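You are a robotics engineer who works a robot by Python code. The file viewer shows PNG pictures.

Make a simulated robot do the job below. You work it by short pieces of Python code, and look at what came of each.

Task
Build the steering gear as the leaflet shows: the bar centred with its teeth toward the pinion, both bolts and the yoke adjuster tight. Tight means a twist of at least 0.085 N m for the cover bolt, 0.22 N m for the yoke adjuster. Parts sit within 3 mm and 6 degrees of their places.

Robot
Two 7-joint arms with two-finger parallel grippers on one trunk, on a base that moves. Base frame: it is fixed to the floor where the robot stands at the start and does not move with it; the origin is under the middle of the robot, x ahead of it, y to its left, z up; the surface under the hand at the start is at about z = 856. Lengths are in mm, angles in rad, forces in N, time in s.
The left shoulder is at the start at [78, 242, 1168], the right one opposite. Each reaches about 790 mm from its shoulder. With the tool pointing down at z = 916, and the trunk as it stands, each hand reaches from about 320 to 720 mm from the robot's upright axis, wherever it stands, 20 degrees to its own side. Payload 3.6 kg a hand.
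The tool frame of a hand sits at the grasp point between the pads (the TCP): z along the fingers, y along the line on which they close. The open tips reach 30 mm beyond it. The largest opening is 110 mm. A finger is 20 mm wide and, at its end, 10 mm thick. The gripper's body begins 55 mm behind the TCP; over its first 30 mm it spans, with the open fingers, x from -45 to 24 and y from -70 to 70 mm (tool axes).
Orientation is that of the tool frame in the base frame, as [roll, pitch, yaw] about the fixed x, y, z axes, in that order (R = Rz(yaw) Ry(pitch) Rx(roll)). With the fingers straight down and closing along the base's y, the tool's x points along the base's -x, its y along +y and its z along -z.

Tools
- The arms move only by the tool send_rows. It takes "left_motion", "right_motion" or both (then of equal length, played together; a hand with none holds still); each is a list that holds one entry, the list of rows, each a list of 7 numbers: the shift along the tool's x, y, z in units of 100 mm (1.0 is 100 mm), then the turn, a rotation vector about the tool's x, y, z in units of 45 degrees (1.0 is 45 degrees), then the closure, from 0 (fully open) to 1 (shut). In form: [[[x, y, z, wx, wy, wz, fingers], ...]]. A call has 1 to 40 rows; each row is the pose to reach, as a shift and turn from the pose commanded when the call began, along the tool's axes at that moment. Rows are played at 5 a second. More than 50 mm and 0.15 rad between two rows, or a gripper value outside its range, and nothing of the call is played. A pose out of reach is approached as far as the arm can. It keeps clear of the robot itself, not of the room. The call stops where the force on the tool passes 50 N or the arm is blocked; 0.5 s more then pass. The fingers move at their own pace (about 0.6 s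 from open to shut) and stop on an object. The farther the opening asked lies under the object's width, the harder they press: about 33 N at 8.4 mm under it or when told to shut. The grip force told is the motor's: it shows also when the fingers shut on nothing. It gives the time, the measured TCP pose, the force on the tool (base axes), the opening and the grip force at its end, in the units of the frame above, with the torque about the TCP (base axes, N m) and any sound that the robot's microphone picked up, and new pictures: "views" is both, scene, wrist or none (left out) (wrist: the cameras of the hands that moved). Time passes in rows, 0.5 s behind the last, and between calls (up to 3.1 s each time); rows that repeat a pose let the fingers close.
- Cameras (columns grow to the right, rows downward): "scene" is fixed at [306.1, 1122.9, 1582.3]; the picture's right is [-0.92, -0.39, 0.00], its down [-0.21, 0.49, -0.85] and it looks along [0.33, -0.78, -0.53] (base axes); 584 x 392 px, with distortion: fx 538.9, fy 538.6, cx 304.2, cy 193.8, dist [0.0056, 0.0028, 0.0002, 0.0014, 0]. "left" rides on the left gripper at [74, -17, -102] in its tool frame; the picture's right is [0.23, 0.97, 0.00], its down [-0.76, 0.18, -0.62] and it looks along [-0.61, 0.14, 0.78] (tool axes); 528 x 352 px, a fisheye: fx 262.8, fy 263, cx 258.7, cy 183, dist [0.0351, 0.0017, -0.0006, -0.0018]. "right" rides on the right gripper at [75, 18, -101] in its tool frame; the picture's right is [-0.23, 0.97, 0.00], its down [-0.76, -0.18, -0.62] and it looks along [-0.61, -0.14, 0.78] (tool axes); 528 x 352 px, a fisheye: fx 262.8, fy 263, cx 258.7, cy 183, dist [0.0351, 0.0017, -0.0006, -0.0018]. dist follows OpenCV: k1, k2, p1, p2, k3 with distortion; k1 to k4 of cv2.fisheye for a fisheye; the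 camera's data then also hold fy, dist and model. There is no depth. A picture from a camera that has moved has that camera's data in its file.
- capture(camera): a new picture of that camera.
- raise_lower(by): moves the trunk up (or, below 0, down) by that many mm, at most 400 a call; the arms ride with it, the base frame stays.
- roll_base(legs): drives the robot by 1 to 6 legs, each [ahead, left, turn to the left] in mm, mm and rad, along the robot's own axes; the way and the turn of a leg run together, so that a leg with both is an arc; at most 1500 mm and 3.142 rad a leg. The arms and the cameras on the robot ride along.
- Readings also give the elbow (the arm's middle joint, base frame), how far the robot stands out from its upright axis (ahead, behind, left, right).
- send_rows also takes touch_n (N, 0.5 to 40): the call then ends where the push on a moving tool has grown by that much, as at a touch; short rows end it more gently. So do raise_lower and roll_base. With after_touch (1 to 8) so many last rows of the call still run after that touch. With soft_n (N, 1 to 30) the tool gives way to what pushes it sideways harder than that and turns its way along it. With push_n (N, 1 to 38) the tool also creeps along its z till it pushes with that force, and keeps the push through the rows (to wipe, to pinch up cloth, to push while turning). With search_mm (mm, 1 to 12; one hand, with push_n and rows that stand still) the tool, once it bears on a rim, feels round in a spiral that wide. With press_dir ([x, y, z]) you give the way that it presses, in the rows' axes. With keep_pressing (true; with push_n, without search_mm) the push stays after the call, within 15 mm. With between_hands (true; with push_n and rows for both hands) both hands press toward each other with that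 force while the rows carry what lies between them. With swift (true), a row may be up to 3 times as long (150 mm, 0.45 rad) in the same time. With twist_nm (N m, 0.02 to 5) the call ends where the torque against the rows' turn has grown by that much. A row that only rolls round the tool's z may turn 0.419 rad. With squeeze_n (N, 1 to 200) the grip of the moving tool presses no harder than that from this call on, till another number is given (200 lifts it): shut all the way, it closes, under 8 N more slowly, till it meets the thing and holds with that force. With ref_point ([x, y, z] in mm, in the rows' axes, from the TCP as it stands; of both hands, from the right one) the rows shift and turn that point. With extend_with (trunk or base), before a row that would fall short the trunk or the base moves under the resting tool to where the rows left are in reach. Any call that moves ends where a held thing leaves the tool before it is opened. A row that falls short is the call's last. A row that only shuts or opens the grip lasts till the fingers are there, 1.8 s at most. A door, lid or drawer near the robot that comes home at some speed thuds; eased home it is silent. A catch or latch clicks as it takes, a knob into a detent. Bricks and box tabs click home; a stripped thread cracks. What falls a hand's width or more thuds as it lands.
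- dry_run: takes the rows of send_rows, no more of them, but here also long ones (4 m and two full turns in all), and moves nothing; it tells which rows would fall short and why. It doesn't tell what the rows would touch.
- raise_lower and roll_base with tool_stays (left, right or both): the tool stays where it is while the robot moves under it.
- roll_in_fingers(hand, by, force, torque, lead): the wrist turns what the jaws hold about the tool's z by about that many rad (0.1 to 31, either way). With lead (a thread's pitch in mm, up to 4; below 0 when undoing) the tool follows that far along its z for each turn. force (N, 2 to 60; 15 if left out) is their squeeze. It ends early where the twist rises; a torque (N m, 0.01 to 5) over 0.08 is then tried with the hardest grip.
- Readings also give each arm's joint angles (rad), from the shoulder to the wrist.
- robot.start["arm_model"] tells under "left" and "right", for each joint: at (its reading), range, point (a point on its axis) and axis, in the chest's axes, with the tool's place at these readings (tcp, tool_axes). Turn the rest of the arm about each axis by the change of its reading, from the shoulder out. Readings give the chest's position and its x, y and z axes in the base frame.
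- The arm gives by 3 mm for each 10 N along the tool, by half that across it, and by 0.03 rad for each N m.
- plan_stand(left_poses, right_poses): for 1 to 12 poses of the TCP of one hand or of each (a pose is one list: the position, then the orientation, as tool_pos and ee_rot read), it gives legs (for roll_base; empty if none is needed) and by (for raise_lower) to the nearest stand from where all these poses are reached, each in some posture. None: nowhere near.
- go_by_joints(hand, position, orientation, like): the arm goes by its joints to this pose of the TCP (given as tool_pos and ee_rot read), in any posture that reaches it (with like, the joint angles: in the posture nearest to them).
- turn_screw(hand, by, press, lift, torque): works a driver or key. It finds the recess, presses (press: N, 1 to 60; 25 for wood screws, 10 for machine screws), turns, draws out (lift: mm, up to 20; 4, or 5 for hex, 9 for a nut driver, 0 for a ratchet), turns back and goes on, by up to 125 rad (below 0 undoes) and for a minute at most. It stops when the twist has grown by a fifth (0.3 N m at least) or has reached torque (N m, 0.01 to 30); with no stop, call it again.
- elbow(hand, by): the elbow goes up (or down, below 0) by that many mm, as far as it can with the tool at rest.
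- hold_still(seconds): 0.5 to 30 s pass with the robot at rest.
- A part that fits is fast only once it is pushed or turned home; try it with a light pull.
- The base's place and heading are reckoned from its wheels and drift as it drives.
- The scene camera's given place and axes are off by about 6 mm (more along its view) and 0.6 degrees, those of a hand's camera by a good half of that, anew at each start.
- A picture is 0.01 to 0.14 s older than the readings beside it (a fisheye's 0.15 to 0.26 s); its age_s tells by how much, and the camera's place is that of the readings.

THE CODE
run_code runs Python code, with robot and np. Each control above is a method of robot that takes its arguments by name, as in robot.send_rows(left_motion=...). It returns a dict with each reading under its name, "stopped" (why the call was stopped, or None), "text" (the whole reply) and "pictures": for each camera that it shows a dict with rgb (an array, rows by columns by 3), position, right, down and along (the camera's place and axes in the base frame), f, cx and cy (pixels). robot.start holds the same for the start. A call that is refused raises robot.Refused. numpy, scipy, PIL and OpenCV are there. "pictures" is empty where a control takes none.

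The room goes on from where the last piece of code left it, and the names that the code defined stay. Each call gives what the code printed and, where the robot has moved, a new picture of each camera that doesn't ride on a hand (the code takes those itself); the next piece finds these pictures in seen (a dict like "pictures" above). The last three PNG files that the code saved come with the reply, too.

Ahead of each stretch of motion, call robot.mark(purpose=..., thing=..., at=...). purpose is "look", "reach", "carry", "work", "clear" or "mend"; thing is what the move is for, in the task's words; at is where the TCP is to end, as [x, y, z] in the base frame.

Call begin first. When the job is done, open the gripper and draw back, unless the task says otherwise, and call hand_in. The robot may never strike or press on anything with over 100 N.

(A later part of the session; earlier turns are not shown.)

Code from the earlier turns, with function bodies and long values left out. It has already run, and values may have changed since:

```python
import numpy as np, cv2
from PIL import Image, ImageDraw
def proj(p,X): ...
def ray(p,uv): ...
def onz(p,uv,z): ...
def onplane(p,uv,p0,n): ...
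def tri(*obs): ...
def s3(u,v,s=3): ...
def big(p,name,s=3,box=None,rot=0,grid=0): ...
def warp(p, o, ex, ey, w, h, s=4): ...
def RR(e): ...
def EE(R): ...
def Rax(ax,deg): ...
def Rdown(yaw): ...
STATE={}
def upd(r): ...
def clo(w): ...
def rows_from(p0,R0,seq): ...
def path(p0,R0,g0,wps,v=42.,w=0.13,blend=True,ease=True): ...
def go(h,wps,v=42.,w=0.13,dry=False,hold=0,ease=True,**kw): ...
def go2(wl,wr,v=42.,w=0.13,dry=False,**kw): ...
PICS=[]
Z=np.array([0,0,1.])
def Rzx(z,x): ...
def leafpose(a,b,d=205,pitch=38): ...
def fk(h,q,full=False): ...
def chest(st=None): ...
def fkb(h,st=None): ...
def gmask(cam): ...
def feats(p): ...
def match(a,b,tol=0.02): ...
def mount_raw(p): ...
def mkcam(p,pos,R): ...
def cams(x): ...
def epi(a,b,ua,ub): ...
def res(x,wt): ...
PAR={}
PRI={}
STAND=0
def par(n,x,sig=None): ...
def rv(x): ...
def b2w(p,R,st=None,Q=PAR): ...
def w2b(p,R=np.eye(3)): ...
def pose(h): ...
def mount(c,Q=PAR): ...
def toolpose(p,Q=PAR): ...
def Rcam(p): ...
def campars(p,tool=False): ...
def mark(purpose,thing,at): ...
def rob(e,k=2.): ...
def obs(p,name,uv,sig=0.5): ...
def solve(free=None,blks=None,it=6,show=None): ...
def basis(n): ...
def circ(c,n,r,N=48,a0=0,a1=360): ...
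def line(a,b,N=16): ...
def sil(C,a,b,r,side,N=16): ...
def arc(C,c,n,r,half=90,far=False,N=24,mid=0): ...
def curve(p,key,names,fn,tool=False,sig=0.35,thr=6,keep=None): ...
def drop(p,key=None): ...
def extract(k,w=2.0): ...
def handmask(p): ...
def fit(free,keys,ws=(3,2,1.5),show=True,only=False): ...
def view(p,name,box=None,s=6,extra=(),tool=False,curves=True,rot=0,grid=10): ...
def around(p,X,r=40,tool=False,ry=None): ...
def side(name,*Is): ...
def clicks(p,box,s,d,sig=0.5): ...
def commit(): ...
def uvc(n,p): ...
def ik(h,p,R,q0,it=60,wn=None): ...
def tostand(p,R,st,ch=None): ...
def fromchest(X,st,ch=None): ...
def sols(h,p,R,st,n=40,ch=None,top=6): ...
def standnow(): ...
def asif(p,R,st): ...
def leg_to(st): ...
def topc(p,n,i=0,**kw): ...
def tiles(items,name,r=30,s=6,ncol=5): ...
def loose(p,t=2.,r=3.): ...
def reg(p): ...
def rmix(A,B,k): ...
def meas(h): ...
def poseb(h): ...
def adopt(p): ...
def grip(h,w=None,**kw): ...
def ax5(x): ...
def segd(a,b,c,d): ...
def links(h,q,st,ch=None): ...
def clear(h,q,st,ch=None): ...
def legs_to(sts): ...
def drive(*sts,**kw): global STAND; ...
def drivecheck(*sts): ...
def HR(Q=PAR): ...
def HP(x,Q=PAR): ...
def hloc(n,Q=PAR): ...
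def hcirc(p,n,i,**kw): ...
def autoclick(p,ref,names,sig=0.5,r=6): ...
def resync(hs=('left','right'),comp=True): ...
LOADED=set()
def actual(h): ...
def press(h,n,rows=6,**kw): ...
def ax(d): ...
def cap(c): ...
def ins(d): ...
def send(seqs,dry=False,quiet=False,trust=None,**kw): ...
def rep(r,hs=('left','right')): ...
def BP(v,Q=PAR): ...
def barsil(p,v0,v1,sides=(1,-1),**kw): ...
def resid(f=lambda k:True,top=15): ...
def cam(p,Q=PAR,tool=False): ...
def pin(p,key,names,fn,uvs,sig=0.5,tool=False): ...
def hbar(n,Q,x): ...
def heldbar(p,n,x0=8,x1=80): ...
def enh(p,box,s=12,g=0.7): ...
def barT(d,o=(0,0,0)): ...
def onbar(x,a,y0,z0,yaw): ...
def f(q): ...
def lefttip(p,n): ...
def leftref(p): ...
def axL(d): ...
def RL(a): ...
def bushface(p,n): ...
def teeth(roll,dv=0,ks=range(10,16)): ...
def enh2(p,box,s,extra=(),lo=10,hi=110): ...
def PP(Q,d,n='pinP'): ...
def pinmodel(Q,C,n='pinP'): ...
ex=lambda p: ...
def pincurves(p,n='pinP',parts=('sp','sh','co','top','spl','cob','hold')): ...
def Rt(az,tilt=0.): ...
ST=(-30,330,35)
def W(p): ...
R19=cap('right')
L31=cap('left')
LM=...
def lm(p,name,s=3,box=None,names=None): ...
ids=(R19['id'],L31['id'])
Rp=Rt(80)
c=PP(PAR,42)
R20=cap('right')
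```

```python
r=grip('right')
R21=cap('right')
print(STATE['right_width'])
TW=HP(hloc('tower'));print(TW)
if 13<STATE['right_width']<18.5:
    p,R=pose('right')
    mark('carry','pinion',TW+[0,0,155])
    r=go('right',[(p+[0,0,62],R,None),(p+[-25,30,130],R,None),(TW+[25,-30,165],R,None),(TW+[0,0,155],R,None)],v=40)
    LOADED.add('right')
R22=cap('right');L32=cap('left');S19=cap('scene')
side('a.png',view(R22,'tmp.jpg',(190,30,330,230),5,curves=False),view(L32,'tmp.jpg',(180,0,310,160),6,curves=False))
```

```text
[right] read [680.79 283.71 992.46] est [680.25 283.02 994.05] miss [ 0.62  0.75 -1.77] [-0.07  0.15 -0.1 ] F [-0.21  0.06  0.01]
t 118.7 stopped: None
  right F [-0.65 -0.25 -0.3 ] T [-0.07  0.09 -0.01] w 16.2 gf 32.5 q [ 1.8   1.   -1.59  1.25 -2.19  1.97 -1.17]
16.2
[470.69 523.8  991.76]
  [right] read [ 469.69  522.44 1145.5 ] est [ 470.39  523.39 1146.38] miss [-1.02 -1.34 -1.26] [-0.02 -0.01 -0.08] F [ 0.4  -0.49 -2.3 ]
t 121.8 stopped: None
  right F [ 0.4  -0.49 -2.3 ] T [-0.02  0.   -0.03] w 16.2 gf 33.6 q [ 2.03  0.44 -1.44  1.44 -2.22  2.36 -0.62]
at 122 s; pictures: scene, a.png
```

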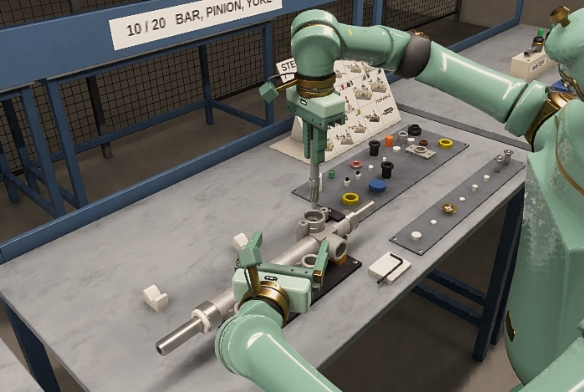

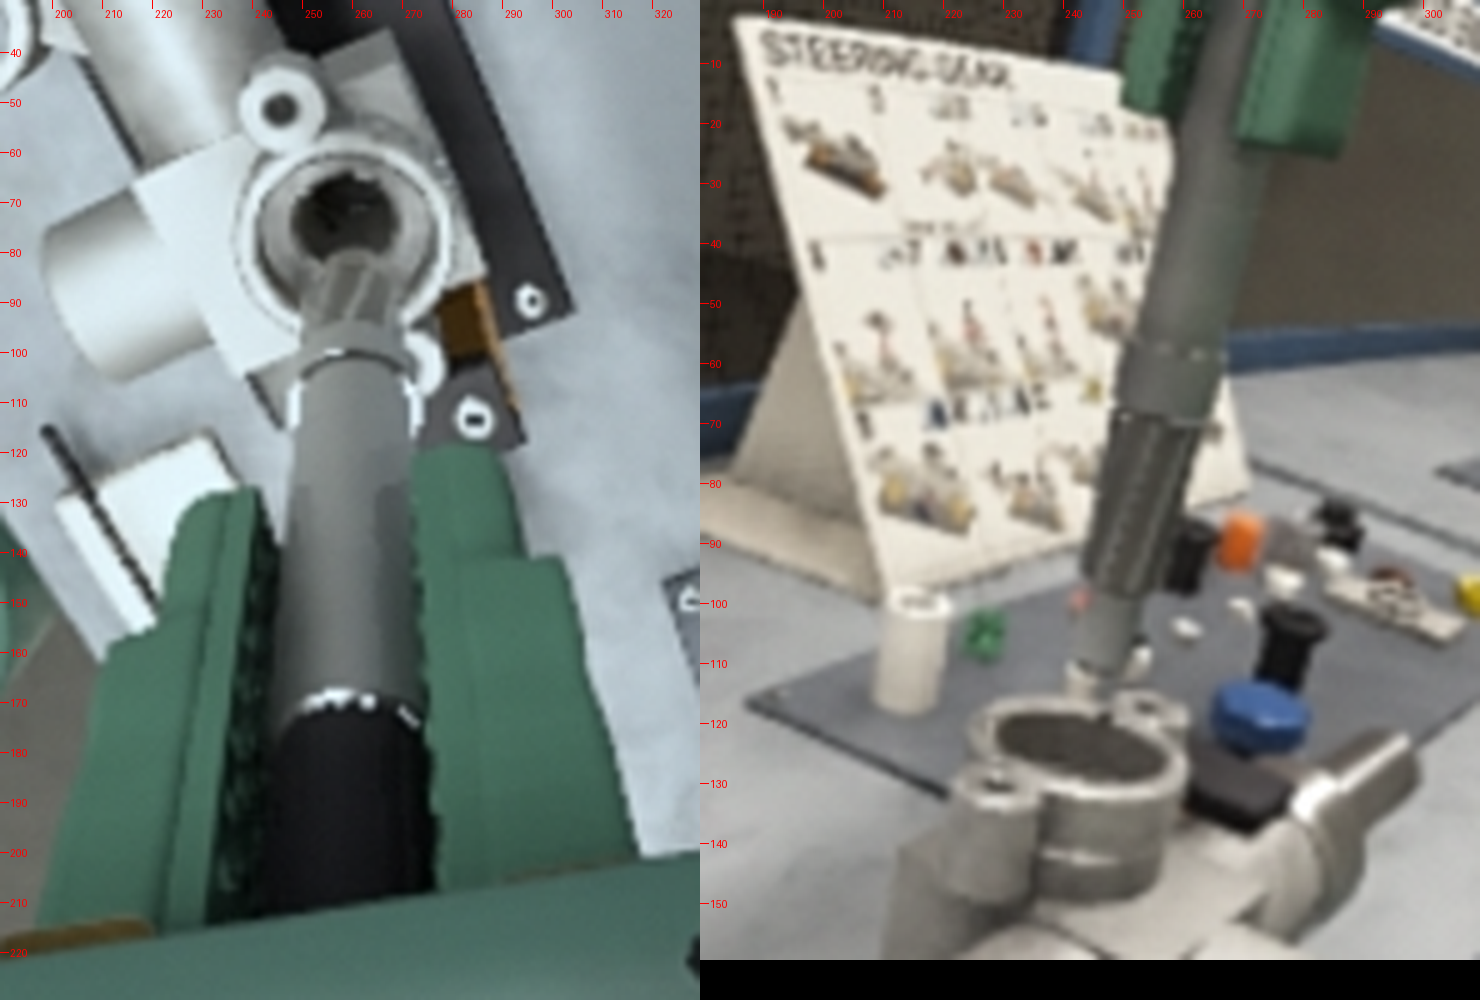

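```python
def held(p,n):
    """returns f(Q,d)-> world point at depth d along held part n (params x,y,z,tx,ty in tool frame of picture p), and its names"""
    def f(Q,d):
        t,R=toolpose(p,Q);h=Q[n];return t+R@(h[:3]+np.array([h[3]*1e-3,h[4]*1e-3,1.])*d)
    return f,[n,'d%d'%p['st'],'e%d'%p['id']]
def cyl(p,key,f,names,d0,d1,r,sides=(1,-1),N=12,**kw):
    g=lambda x,Q:x(Q) if callable(x) else x
    for s in sides: curve(p,key+'%d'%s,names,lambda Q,C,s=s:sil(C,f(Q,g(d0,Q)),f(Q,g(d1,Q)),g(r,Q),s,N),**kw)
def rim(p,key,f,names,d,r,half=60,far=False,N=14,mid=0,**kw):
    g=lambda x,Q:x(Q) if callable(x) else x
    curve(p,key,names,lambda Q,C:arc(C,f(Q,g(d,Q)),f(Q,0)-f(Q,1),g(r,Q),half,far,N,mid),**kw)
def prof(p,f,pr):
    C=cam(p);o=[];n=f(PAR,0)-f(PAR,1)
    for (a,b,r) in pr:
        if b>a:
            for s in(1,-1): o.append(sil(C,f(PAR,a),f(PAR,b),r,s))
            o.append(arc(C,f(PAR,b),n,r))
        o.append(arc(C,f(PAR,a),n,r) if b>a else circ(f(PAR,a),n,r))
    return o
def towerc(p,which=('o','i','hL','hR'),**kw):
    if 'o' in which: topc(p,'tower',0,**kw)
    if 'i' in which: topc(p,'tower',1,**kw)
    for k,n in(('hL','holeL'),('hR','holeR')):
        if k in which: curve(p,n,[n,'rhole'],lambda Q,C,n=n:circ(Q[n],Z,Q['rhole'][0],20),**kw)
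par('hp',[0,0,-43,0,0],[2,.3,2,20,3]);par('pinE',[9.2,6,165,180],[1,1,4,3])
f,ns=held(R22,'hp');loose(R22,.8,2);loose(L32,.8,2)
D=lambda i:(lambda Q:Q['pinD'][i]);E_=lambda i:(lambda Q:Q['pinE'][i])
ns2=ns+['pinD','pinE']
cyl(R22,'hsh',f,ns2,85,110,D(5));rim(R22,'hspl',f,ns2,D(0),D(4));rim(R22,'hcot',f,ns2,D(1),D(5))
cyl(L32,'hsh',f,ns2,80,112,D(5));cyl(L32,'hco',f,ns2,118,129,D(6),N=6);rim(L32,'hcob',f,ns2,D(2),D(6));cyl(L32,'hge',f,ns2,134,160,E_(0));rim(L32,'hgb',f,ns2,E_(2),E_(0))
cyl(S19,'hsh',f,ns2,80,112,D(5))
towerc(R22,('hL',));towerc(R22,('o','i'),keep=lambda uv:(uv[:,1]<80)|(np.abs(uv[:,0]-260)>14));towerc(L32,('o','i'));topc(L32,'eye1',0);topc(L32,'eye1',1)
ids=(R22['id'],L32['id'],S19['id'])
fit(['hp','pinE','pinD','e%d'%R22['id'],'e%d'%L32['id']],lambda k:k[0] in ids,ws=(2.5,2,1.5))
print(PAR['e%d'%R22['id']],PAR['e%d'%L32['id']],'tip',f(PAR,180),'top',f(PAR,0),'tower',PAR['tower'])
pr=[(0,30.6,7.5),(30.6,116,8.35),(116,131,9.7),(131,PAR['pinE'][2],PAR['pinE'][0]),(PAR['pinE'][2],180,6)]
side('a.png',view(R22,'tmp.jpg',(220,30,300,190),6,extra=prof(R22,f,pr)),view(L32,'tmp.jpg',(210,0,290,160),6,extra=prof(L32,f,pr)),view(S19,'tmp.jpg',(295,150,335,240),10,extra=prof(S19,f,pr)+[circ(PAR['tower'],Z,22)]))
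```

```text
cost 246 n 750 last step 0.09
  hp [ -1.23  -0.07 -42.58   2.77   0.59] +- [0.55 0.2  0.63 4.44 1.96]
  pinE [  8.61   6.   168.29 180.  ] +- [0.17 1.   0.56 3.  ]
  pinD [ 30.54 116.92 131.38 136.68   7.51   8.32   9.6    9.81] +- [0.24 0.87 0.33 0.58 0.07 0.06 0.11 0.72]
[ 1.4  -0.85 -0.7  -1.27 -1.18 -0.12] [ 0.23  0.82 -0.31 -0.55 -0.16  0.92] tip [ 471.71  521.43 1008.26] top [ 471.5   521.47 1188.26] tower [470.72 523.78 991.73]
at 122 s; pictures: a.png
```

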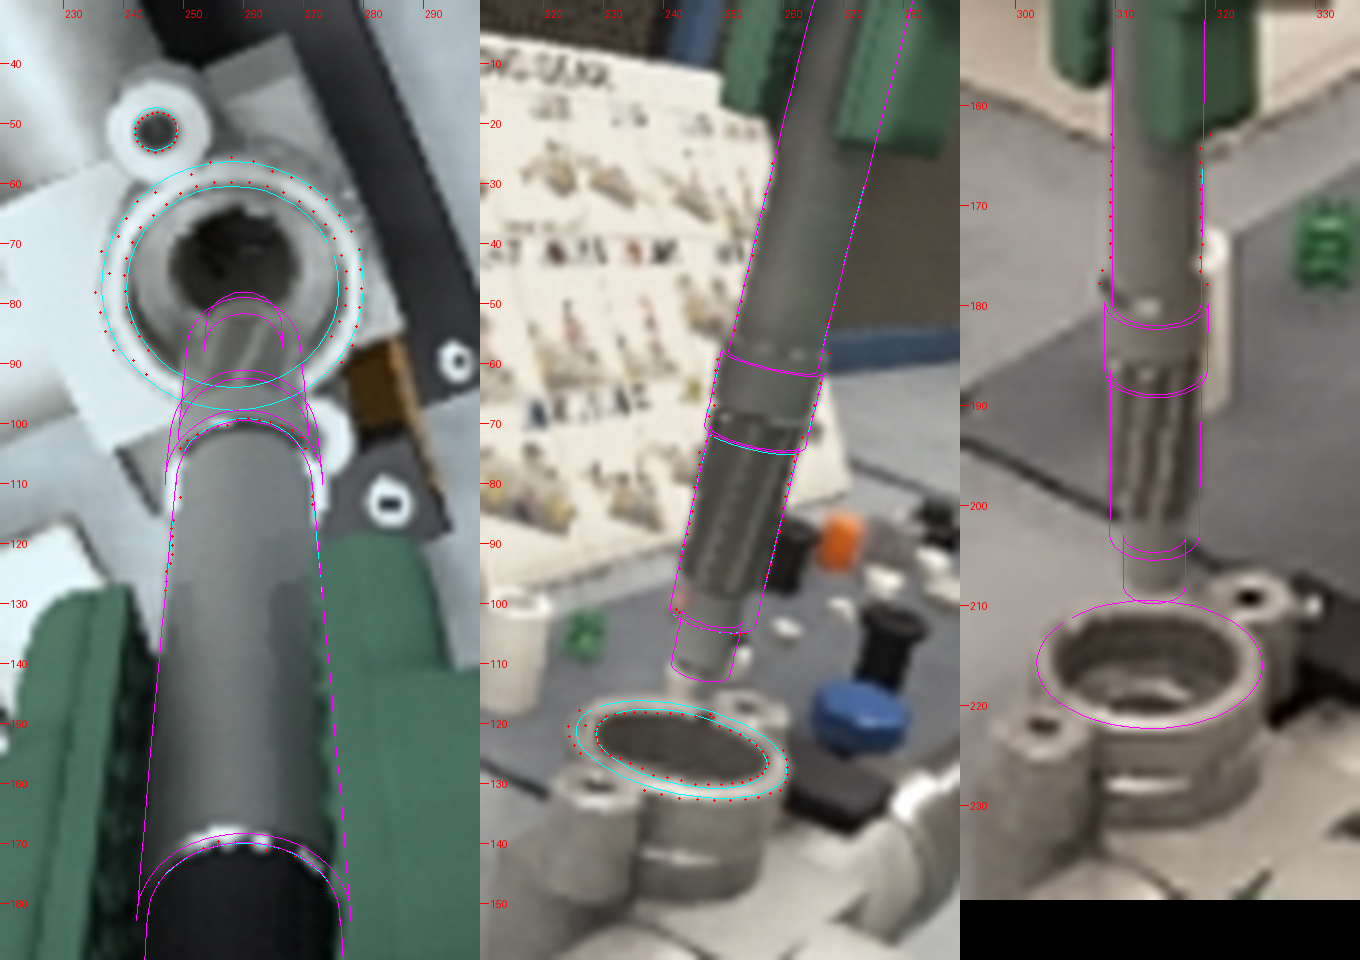

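```python
for i in (0,9,13):
    drop(PICS[i],'pinPcob');drop(PICS[i],'pinPhold');drop(PICS[i],'pinPco')
PAR['pinD'][1:3]=[112.5,127.5];PRI['pinD'][0][1:3]=[112.5,127.5];PAR['pinE'][2]=163;PAR['hp'][:]=[0,0,-42.5,0,0]
cyl(L32,'hco',f,ns2,114,126,D(6),N=6);cyl(L32,'hge',f,ns2,131,160,E_(0));cyl(L32,'hsh',f,ns2,80,108,D(5));cyl(S19,'hsh',f,ns2,80,108,D(5));cyl(R22,'hsh',f,ns2,85,106,D(5))
rim(S19,'hcob',f,ns2,D(2),D(6));rim(S19,'hgb',f,ns2,E_(2),E_(0));cyl(S19,'hge',f,ns2,131,160,E_(0));cyl(L32,'hj',f,ns2,168,178,E_(1),N=6)
rim(R22,'hcob',f,ns2,D(2),D(6),half=45,thr=3)
fit(['hp','pinE','pinD','e%d'%R22['id'],'e%d'%L32['id']],lambda k:k[0] in ids,ws=(2,1.5,1.5))
print(PAR['e%d'%R22['id']],PAR['e%d'%L32['id']],'tip',f(PAR,180),'top',f(PAR,0),'tower',PAR['tower'])
d=PAR['pinD'];pr=[(0,30.6,7.5),(30.6,d[1],8.35),(d[1],d[2],9.7),(d[2],PAR['pinE'][2],PAR['pinE'][0]),(PAR['pinE'][2],180,PAR['pinE'][1])]
side('a.png',view(R22,'tmp.jpg',(220,30,300,190),6,extra=prof(R22,f,pr)),view(L32,'tmp.jpg',(210,0,290,160),6,extra=prof(L32,f,pr)),view(S19,'tmp.jpg',(295,150,335,240),10,extra=prof(S19,f,pr)+[circ(PAR['tower'],Z,22)]))
```

```text
cost 232 n 748 last step 0.16
  hp [ -1.35   0.12 -41.49   3.18  -0.63] +- [0.67 0.21 0.79 5.19 2.06]
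  pinE [  8.47   6.1  160.19 180.  ] +- [0.14 0.28 0.97 3.  ]
  pinD [ 30.61 115.39 125.43 125.     7.52   8.33   9.54  12.8 ] +- [ 0.25  0.91  0.9  10.    0.07  0.06  0.17  2.  ]
cost 229 n 756 last step 0.15
  hp [ -1.21   0.11 -42.19   2.09  -0.4 ] +- [0.65 0.21 0.81 5.05 2.05]
  pinE [  8.47   5.87 160.85 180.  ] +- [0.15 0.25 0.99 3.  ]
  pinD [ 30.58 116.21 125.91 125.     7.51   8.33   9.56  12.8 ] +- [ 0.24  0.89  0.92 10.    0.07  0.06  0.17  2.  ]
[ 1.5  -0.89 -0.34 -1.3  -1.32 -0.05] [ 0.22  0.87 -0.26 -0.61 -0.06  1.13] tip [ 471.81  521.28 1008.24] top [ 471.77  521.41 1188.24] tower [470.72 523.78 991.73]
at 122 s; pictures: a.png
```

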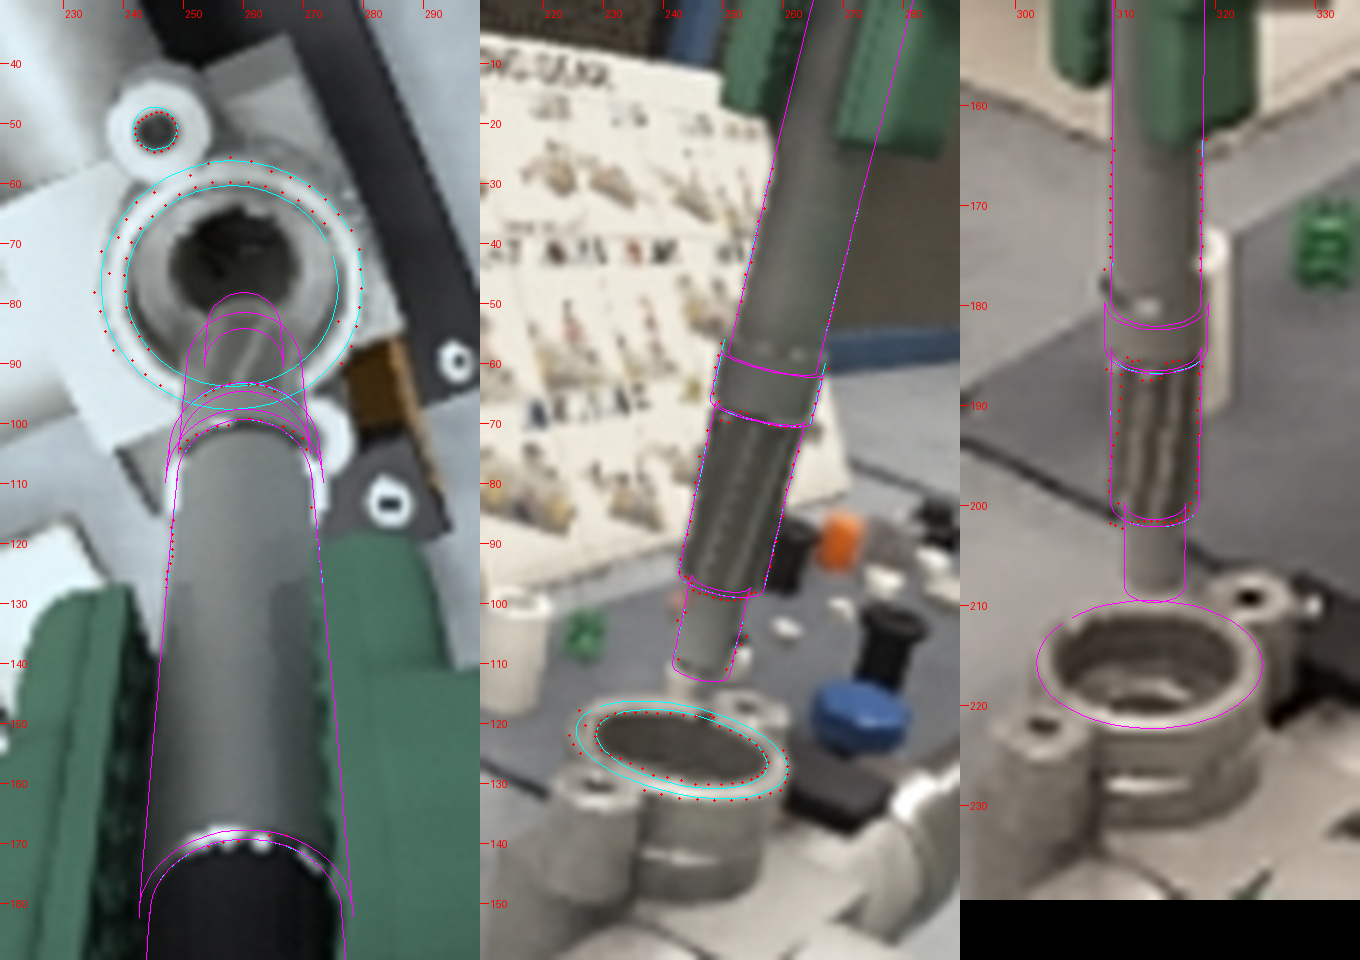

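```python
drop(R22,'hcot');rim(R22,'hcot',f,ns2,D(1),D(6));PAR['pinD'][1]=112.5
fit(['hp','pinE','pinD','e%d'%R22['id'],'e%d'%L32['id']],lambda k:k[0] in ids,ws=(1.5,1.5))
print('tip',f(PAR,180),'top',f(PAR,0))
adopt(R22);adopt(L32)
p,R=pose('right');tip=f(PAR,180);dxy=(PAR['tower']-tip)*[1,1,0];print(dxy)
mark('carry','pinion',p+dxy+[0,0,-100])
r=go('right',[(p+dxy+[0,0,-14],R,None),(p+dxy+[0,0,-42],R,None)],v=22)
R23=cap('right');L33=cap('left');S20=cap('scene')
```

```text
cost 220 n 760 last step 0.07
  hp [ -0.74  -0.09 -43.1   -1.98   1.18] +- [0.63 0.2  0.76 4.83 1.93]
  pinE [  8.48   5.98 161.88 180.  ] +- [0.15 0.24 0.96 3.  ]
  pinD [ 30.61 113.42 126.53 125.     7.51   8.31   9.66  12.8 ] +- [ 0.25  0.87  0.88 10.    0.07  0.06  0.16  2.  ]
cost 220 n 769 last step 0.05
  hp [ -0.67  -0.05 -43.32  -1.98   1.45] +- [0.63 0.2  0.76 4.81 1.95]
  pinE [  8.52   6.01 162.03 180.  ] +- [0.14 0.21 0.95 3.  ]
  pinD [ 30.6  113.56 126.47 125.     7.51   8.33   9.64  12.8 ] +- [ 0.25  0.84  0.86 10.    0.07  0.06  0.16  2.  ]
tip [ 471.95  521.04 1009.59] top [ 471.61  521.88 1189.59]
[-1.22  2.73 -0.  ]
  [right] read [ 468.16  524.47 1105.11] est [ 470.59  525.16 1104.27] miss [-2.44 -0.66  0.83] [ 0.04  0.1  -0.03] F [-0.4  -0.36 -3.2 ]
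t 123.0 stopped: None
  right F [-0.4  -0.36 -3.2 ] T [-0.01  0.05  0.03] w 16.2 gf 32.7 q [ 1.93  0.46 -1.42  1.5  -2.24  2.28 -0.54]
at 123 s; pictures: scene
```

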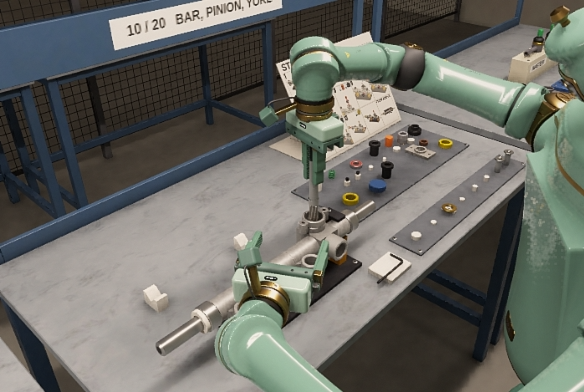

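```python
f,ns=held(R23,'hp');ns2=ns+['pinD','pinE'];loose(R23,.8,1.5);loose(L33,.4,1.2)
cyl(R23,'hsh',f,ns2,85,106,D(5));rim(R23,'hspl',f,ns2,D(0),D(4));rim(R23,'hcot',f,ns2,D(1),D(6))
cyl(L33,'hsh',f,ns2,80,108,D(5));cyl(L33,'hco',f,ns2,114,124,D(6),N=6);rim(L33,'hcob',f,ns2,D(2),D(6));cyl(S20,'hsh',f,ns2,80,108,D(5))
kp=lambda uv:(uv[:,1]<85)|(np.abs(uv[:,0]-260)>15)
towerc(R23,('hL',));towerc(R23,('o','i'),keep=kp);towerc(L33,('o','i'),keep=lambda uv:(uv[:,1]>125)|(np.abs(uv[:,0]-243)>11));topc(L33,'eye1',0);topc(L33,'eye1',1)
ids=(R23['id'],L33['id'],S20['id'])
fit(['hp','e%d'%R23['id'],'e%d'%L33['id'],'e%d'%R22['id']],lambda k:k[0] in ids,ws=(2,1.5,1.5))
print(PAR['e%d'%R23['id']],PAR['e%d'%L33['id']],'tip',f(PAR,180),'top',f(PAR,0),'tower',PAR['tower'])
d=PAR['pinD'];pr=[(0,30.6,7.5),(30.6,d[1],8.35),(d[1],d[2],9.7),(d[2],PAR['pinE'][2],PAR['pinE'][0])]
side('a.png',view(R23,'tmp.jpg',(220,30,300,150),8,extra=prof(R23,f,pr)),view(L33,'tmp.jpg',(210,40,290,160),8,extra=prof(L33,f,pr)))
```

```text
cost 209 n 527 last step 0.04
  hp [  0.35   0.02 -44.56  -6.19   2.61] +- [0.36 0.18 0.42 2.28 1.72]
cost 224 n 553 last step 0.01
  hp [  0.41   0.03 -44.64  -6.48   2.7 ] +- [0.36 0.18 0.42 2.28 1.72]
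[ 1.19  1.45 -0.25 -0.27  0.91 -0.32] [-0.06 -0.22 -0.24  0.67 -0.67 -1.26] tip [469.46 524.81 969.49] top [ 469.54  526.4  1149.49] tower [470.72 523.78 991.73]
at 123 s; pictures: a.png
```

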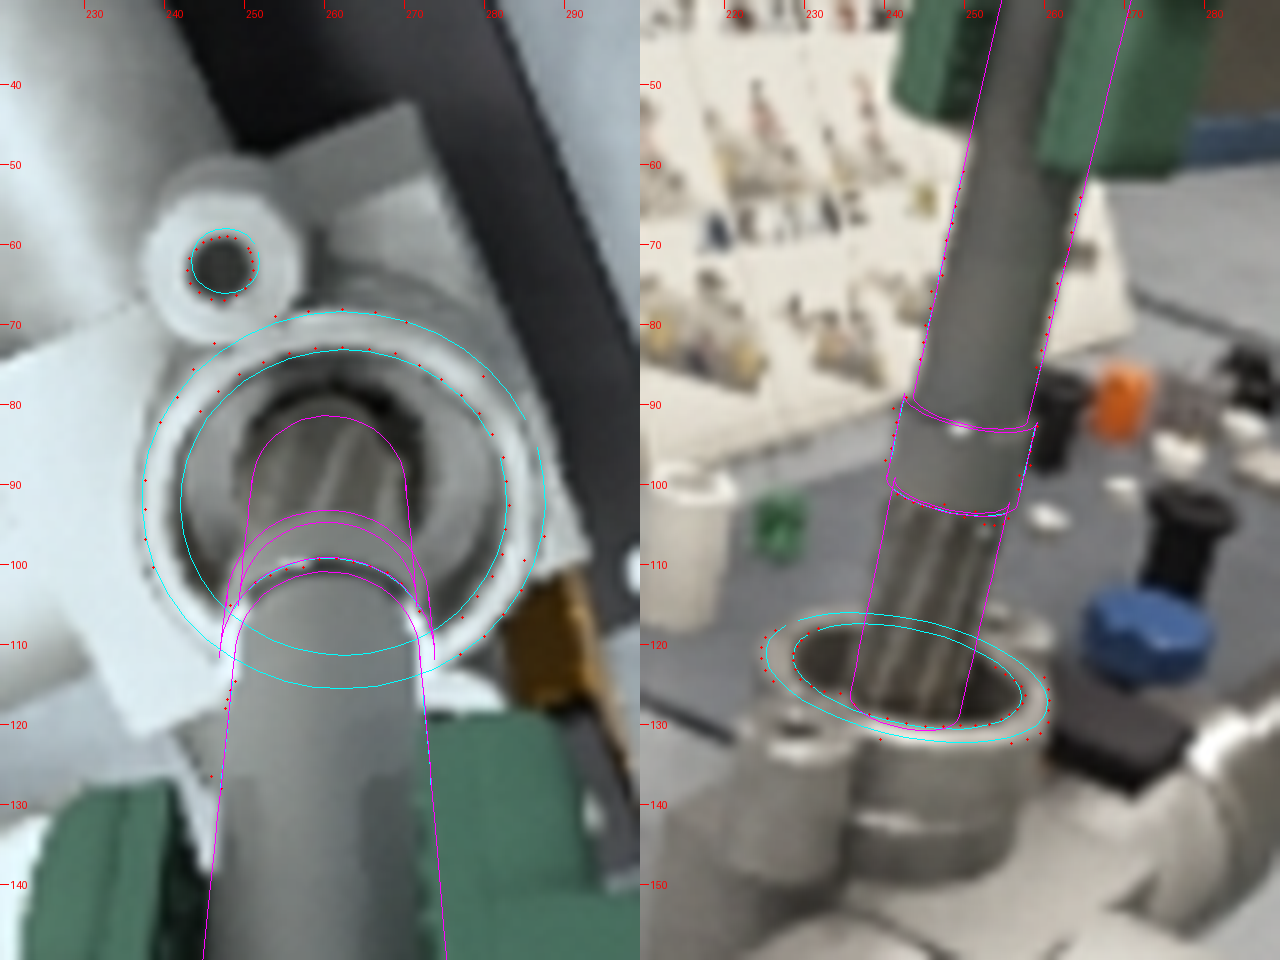

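```python
adopt(R23);p,R=pose('right');tip=f(PAR,175);dxy=(PAR['tower']-tip)*[1,1,0]*0.9;print(dxy,p)
R_=Rax([1,0,0],0.35)@R
r=go('right',[(p+dxy+[0,0,-5],R,None),(p+dxy+[0,0,-70],R,None)],v=5,ease=False,touch_n=5)
R24=cap('right');L34=cap('left');S21=cap('scene')
print('top z',actual('right')[0][2]+44.6)
side('a.png',view(R24,'tmp.jpg',(210,40,310,170),7),view(L34,'tmp.jpg',(210,40,290,160),8))
```

```text
[ 1.13 -0.96  0.  ] [ 469.35  525.91 1104.85]
  [right] read [ 469.6   524.99 1048.81] est [ 470.48  524.95 1048.81] miss [-0.88  0.07 13.96] [ 0.13 -0.07  0.02] F [-1.44 -1.29 -0.8 ]
t 126.3 stopped: stopped in row 14 (right hand): the force on the tool changed by as much as was asked; the commanded pose now lies on the row's line, as far along as the tool got
  right F [-1.44 -1.29 -0.8 ] T [-0.11  0.04  0.02] w 16.2 gf 33.0 q [ 1.78  0.48 -1.4   1.57 -2.31  2.21 -0.47]
top z 1093.4059891354386
at 126 s; pictures: scene, a.png
```

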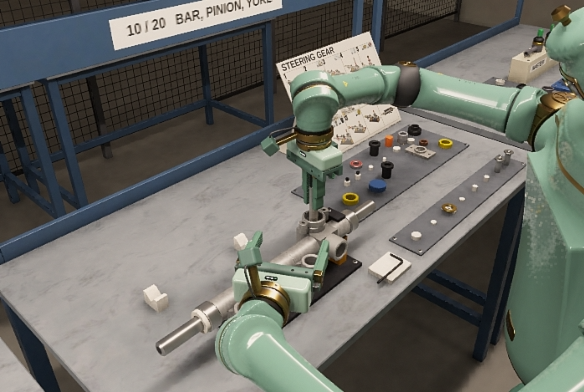

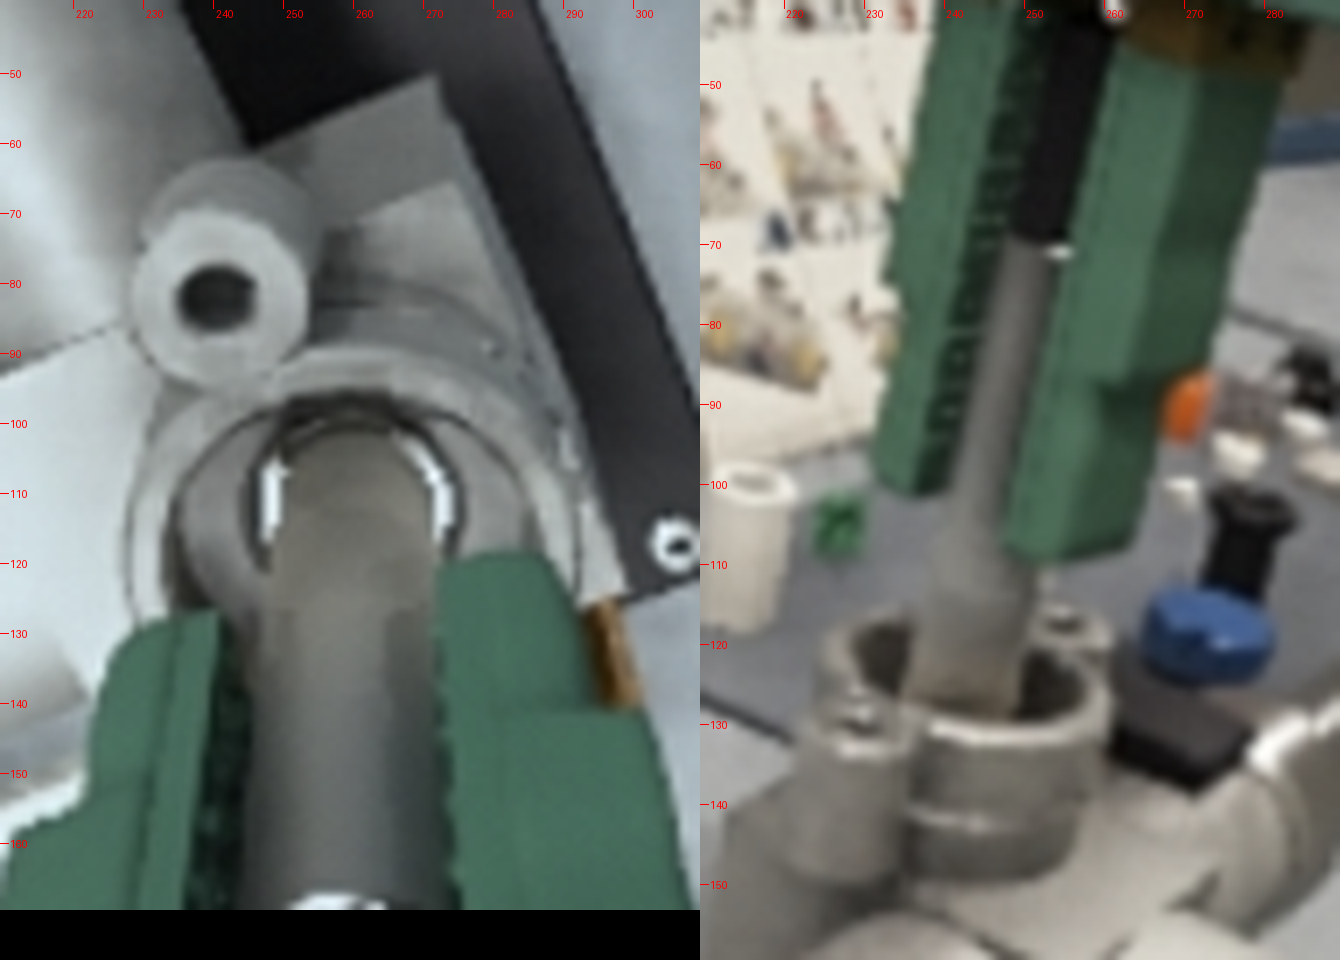

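```python
mark('work','pinion',pose('right')[0]+[0,0,-2])
r=press('right',12,rows=6)
R25=cap('right');L35=cap('left');S22=cap('scene')
print('top z',actual('right')[0][2]+44.6)
side('a.png',view(R25,'tmp.jpg',(210,40,310,190),6),view(L34,'tmp.jpg',(220,20,290,140),8),view(L35,'tmp.jpg',(220,20,290,140),8))
```

```text
[right] W [ 469.34  525.1  1048.81] meanF [-0.39 -0.9   7.46]
t 127.7 stopped: None
  right F [ 0.21 -0.56  7.4 ] T [-0.16  0.03 -0.02] w 16.2 gf 32.9 q [ 1.78  0.48 -1.4   1.57 -2.31  2.2  -0.47]
top z 1093.406084725555
at 128 s; pictures: scene, a.png
```

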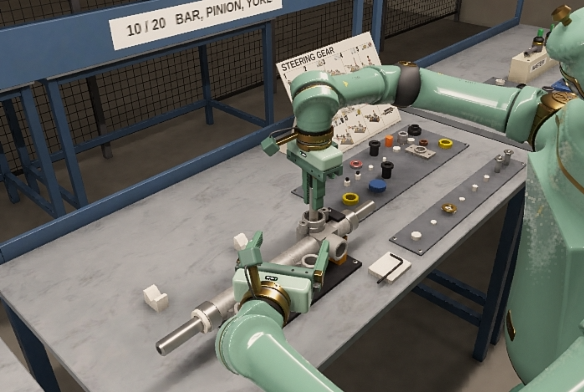

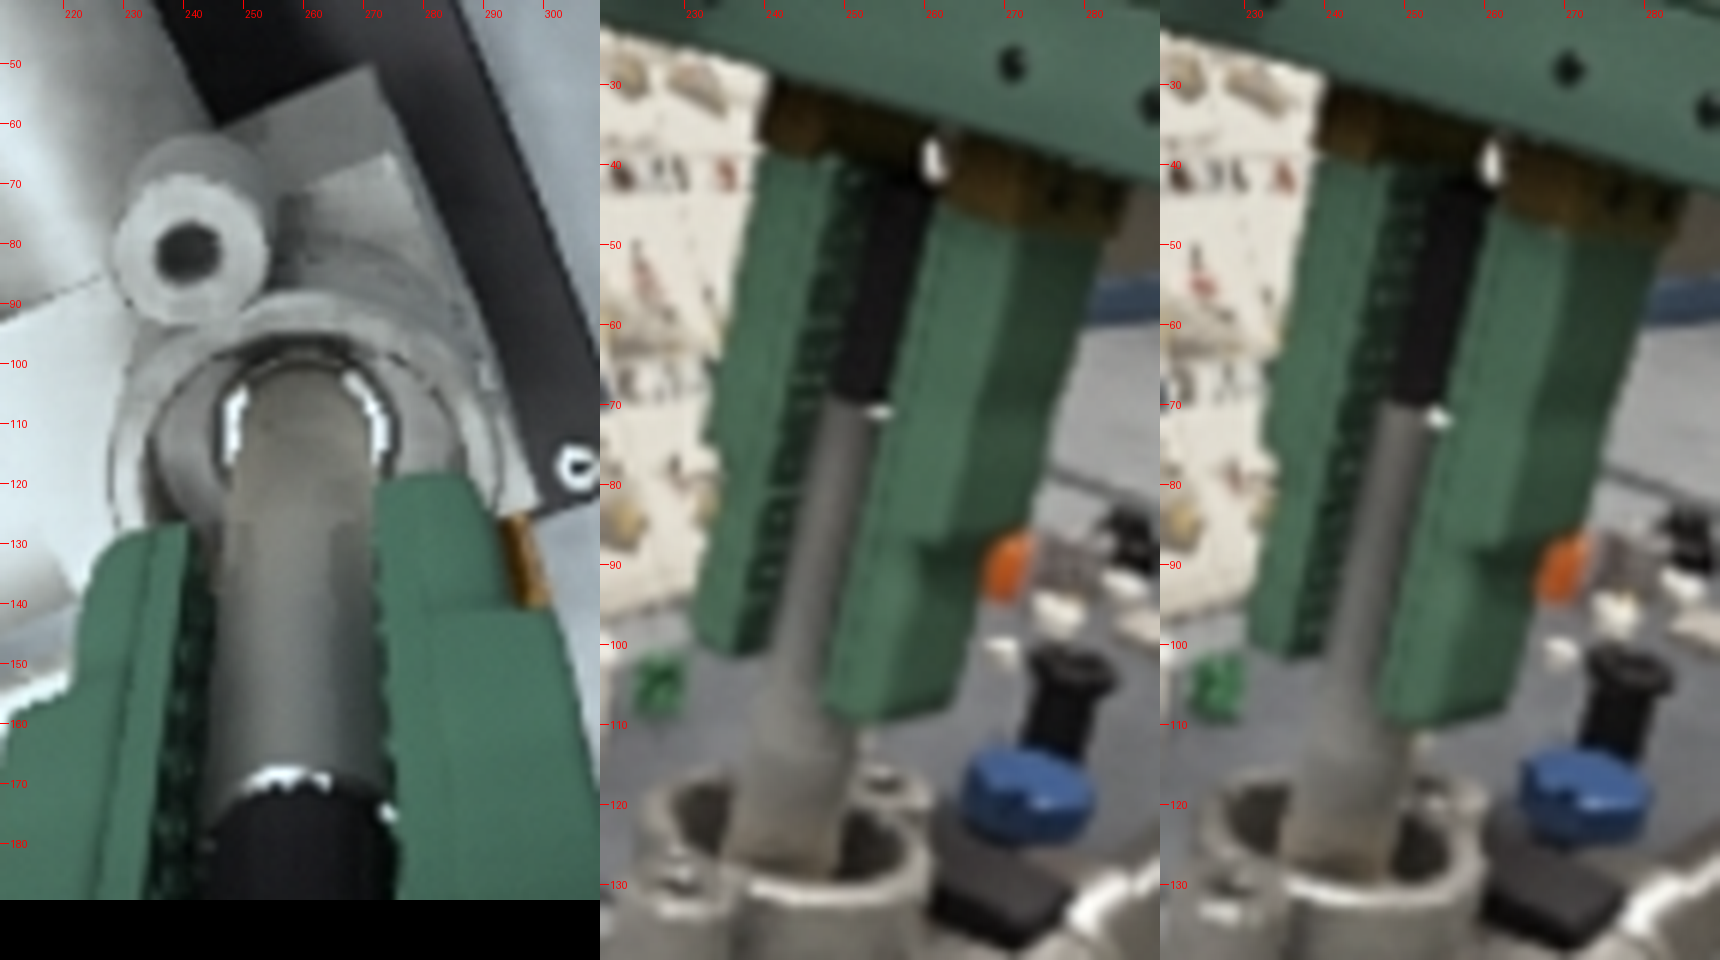

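```python
par('pinS',[470.7,523.8,1093,0,0],[1,1,4,8,8])
fS=lambda Q,d:PP(Q,d,'pinS');nS=['pinS','pinD']
loose(R25,1,1.5);loose(L35,.4,1.2)
cyl(R25,'s_sh',fS,nS,80,100,D(5),thr=4);rim(R25,'s_spl',fS,nS,D(0),D(4));rim(R25,'s_cot',fS,nS,D(1),D(5),half=50)
towerc(R25,('hL',));towerc(R25,('o','i'),keep=lambda uv:(uv[:,1]<118))
rim(L35,'s_spl',fS,nS,D(0),D(4),half=40);towerc(L35,('o','i'),keep=lambda uv:(uv[:,1]>125)|(np.abs(uv[:,0]-243)>11));topc(L35,'eye1',0);topc(L35,'eye1',1)
ids=(R25['id'],L35['id'])
fit(['pinS','e%d'%R25['id'],'e%d'%L35['id']],lambda k:k[0] in ids,ws=(2,1.5,1.5))
print(toolpose(R25)[0],'collar top z',fS(PAR,PAR['pinD'][1]),'seat z',PAR['tower'][2]-PAR['seat'][0],PAR['pinD'])
T0=PAR['tower'];ex=[circ(T0-[0,0,13.2],Z,r) for r in(12,18)]+[circ(fS(PAR,PAR['pinD'][1]),Z,r) for r in(8.35,9.65)]
side('a.png',view(R25,'tmp.jpg',(225,80,295,135),13,extra=ex),view(R25,'tmp.jpg',(225,80,295,135),13,curves=False))
view(L35,'b.png',(220,20,290,140),8,extra=prof(L35,fS,[(0,30.6,7.5),(30.6,113,8.35)]))
```

```text
cost 81 n 196 last step 0.06
  pinS [ 470.03  524.15 1091.7     2.24    5.27] +- [0.47 0.49 0.36 5.1  4.  ]
cost 83 n 201 last step 0.01
  pinS [ 470.18  524.14 1091.67    3.25    5.54] +- [0.4  0.48 0.36 4.17 4.04]
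[ 470.09  524.6  1048.36] collar top z [469.81 523.51 978.1 ] seat z 978.5499504442657 [ 30.6  113.56 126.47 125.     7.51   8.33   9.64  12.8 ]
at 128 s; pictures: a.png, b.png
```

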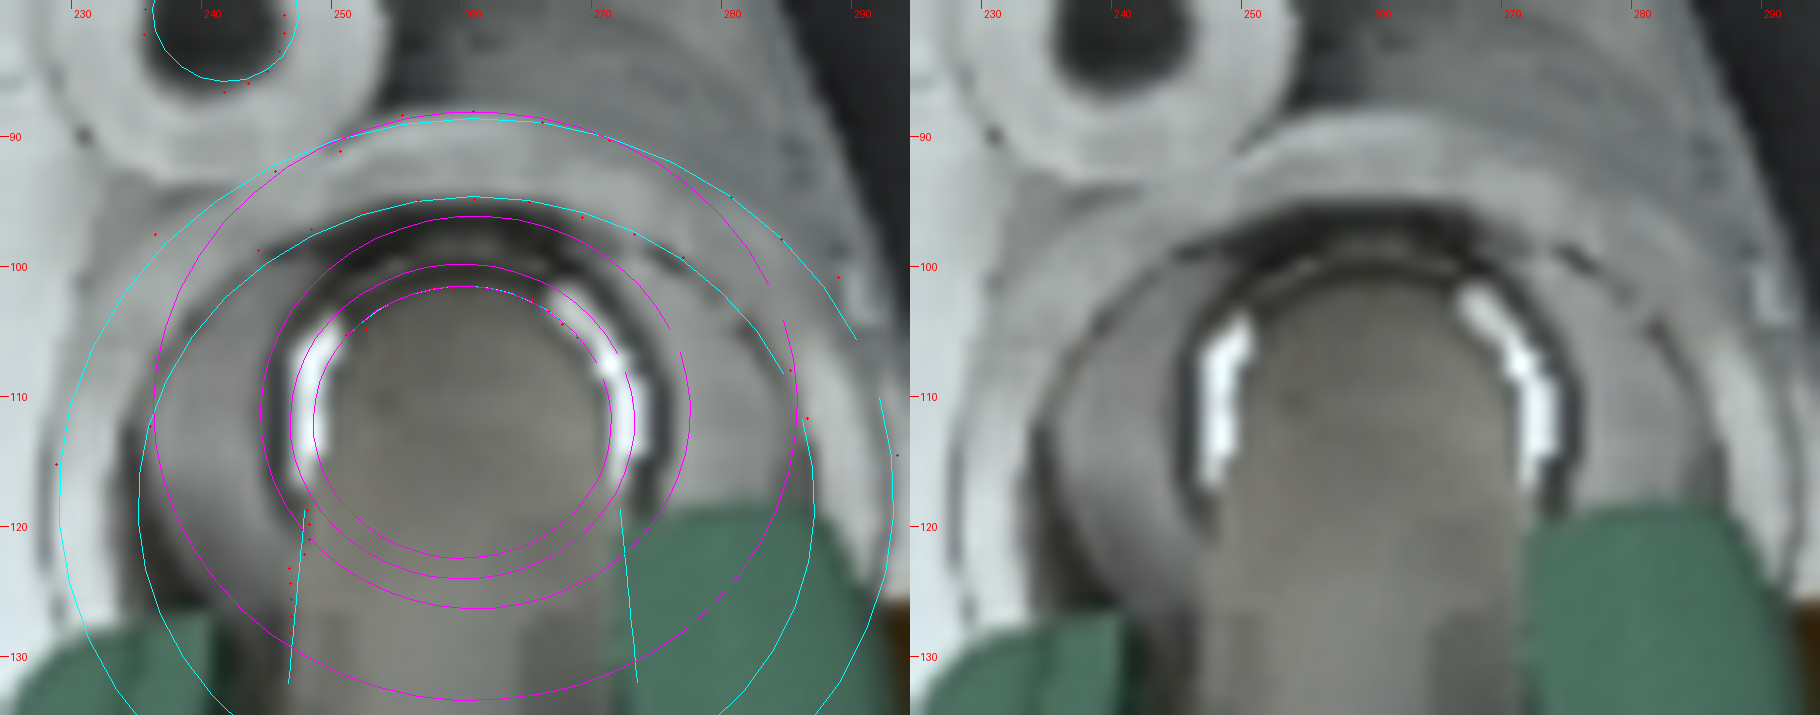

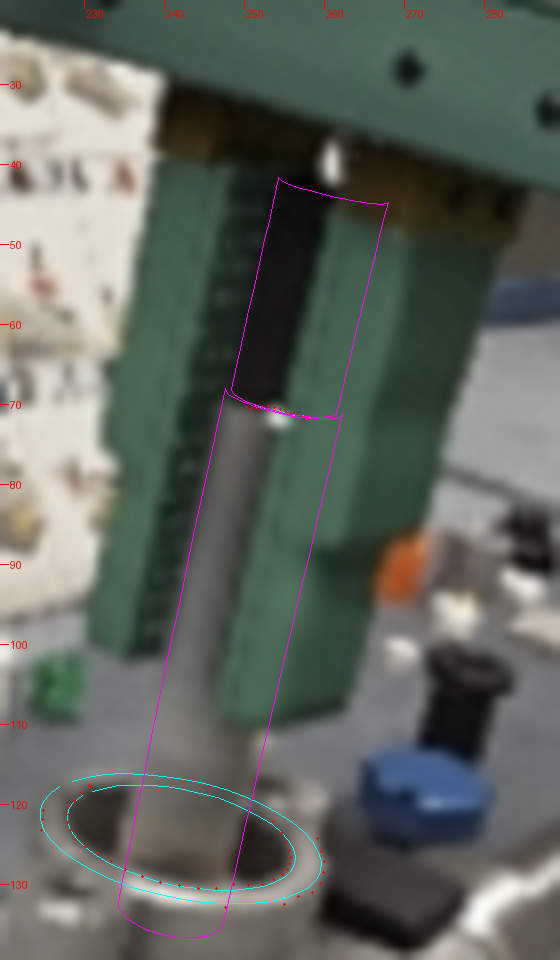

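```python
def vis(X,maxn=10,minid=0):
    o=[]
    for p in PICS[minid:]:
        if 'st' not in p: continue
        C=cam(p);d=np.array(X)-C['position']
        if d@C['R'][:,2]<=0: continue
        uv=proj(C,X)[0];H_,W_=p['rgb'].shape[:2]
        if not(5<uv[0]<W_-5 and 5<uv[1]<H_-5): continue
        if p['cam']!='scene' and handmask(p)[int(uv[1]),int(uv[0])]==0: continue
        o.append((np.linalg.norm(d)/p['f'],p))
    o.sort(key=lambda x:x[0]);return o[:maxn]
def gallery(X,name,rmm=30,n=10,px=380,minid=0,extra=()):
    Is=[]
    for sc,p in vis(X,n,minid):
        r=max(6,int(rmm/sc));I=view(p,'tmp.jpg',around(p,X,r),px/(2*r),curves=False,grid=0,extra=extra).resize((px,px));ImageDraw.Draw(I).text((4,4),'%d %s %.2f'%(p['id'],p['cam'],sc),fill=(255,0,0));Is.append(I)
    O=Image.new('RGB',(px*5,px*int(np.ceil(len(Is)/5))))
    for i,I in enumerate(Is): O.paste(I,(i%5*px,i//5*px))
    O.save(name)
gallery(PAR['bear'],'a.png',n=15);gallery(PAR['gold'],'b.png',n=15)
```

```text
at 128 s; pictures: a.png, b.png
```

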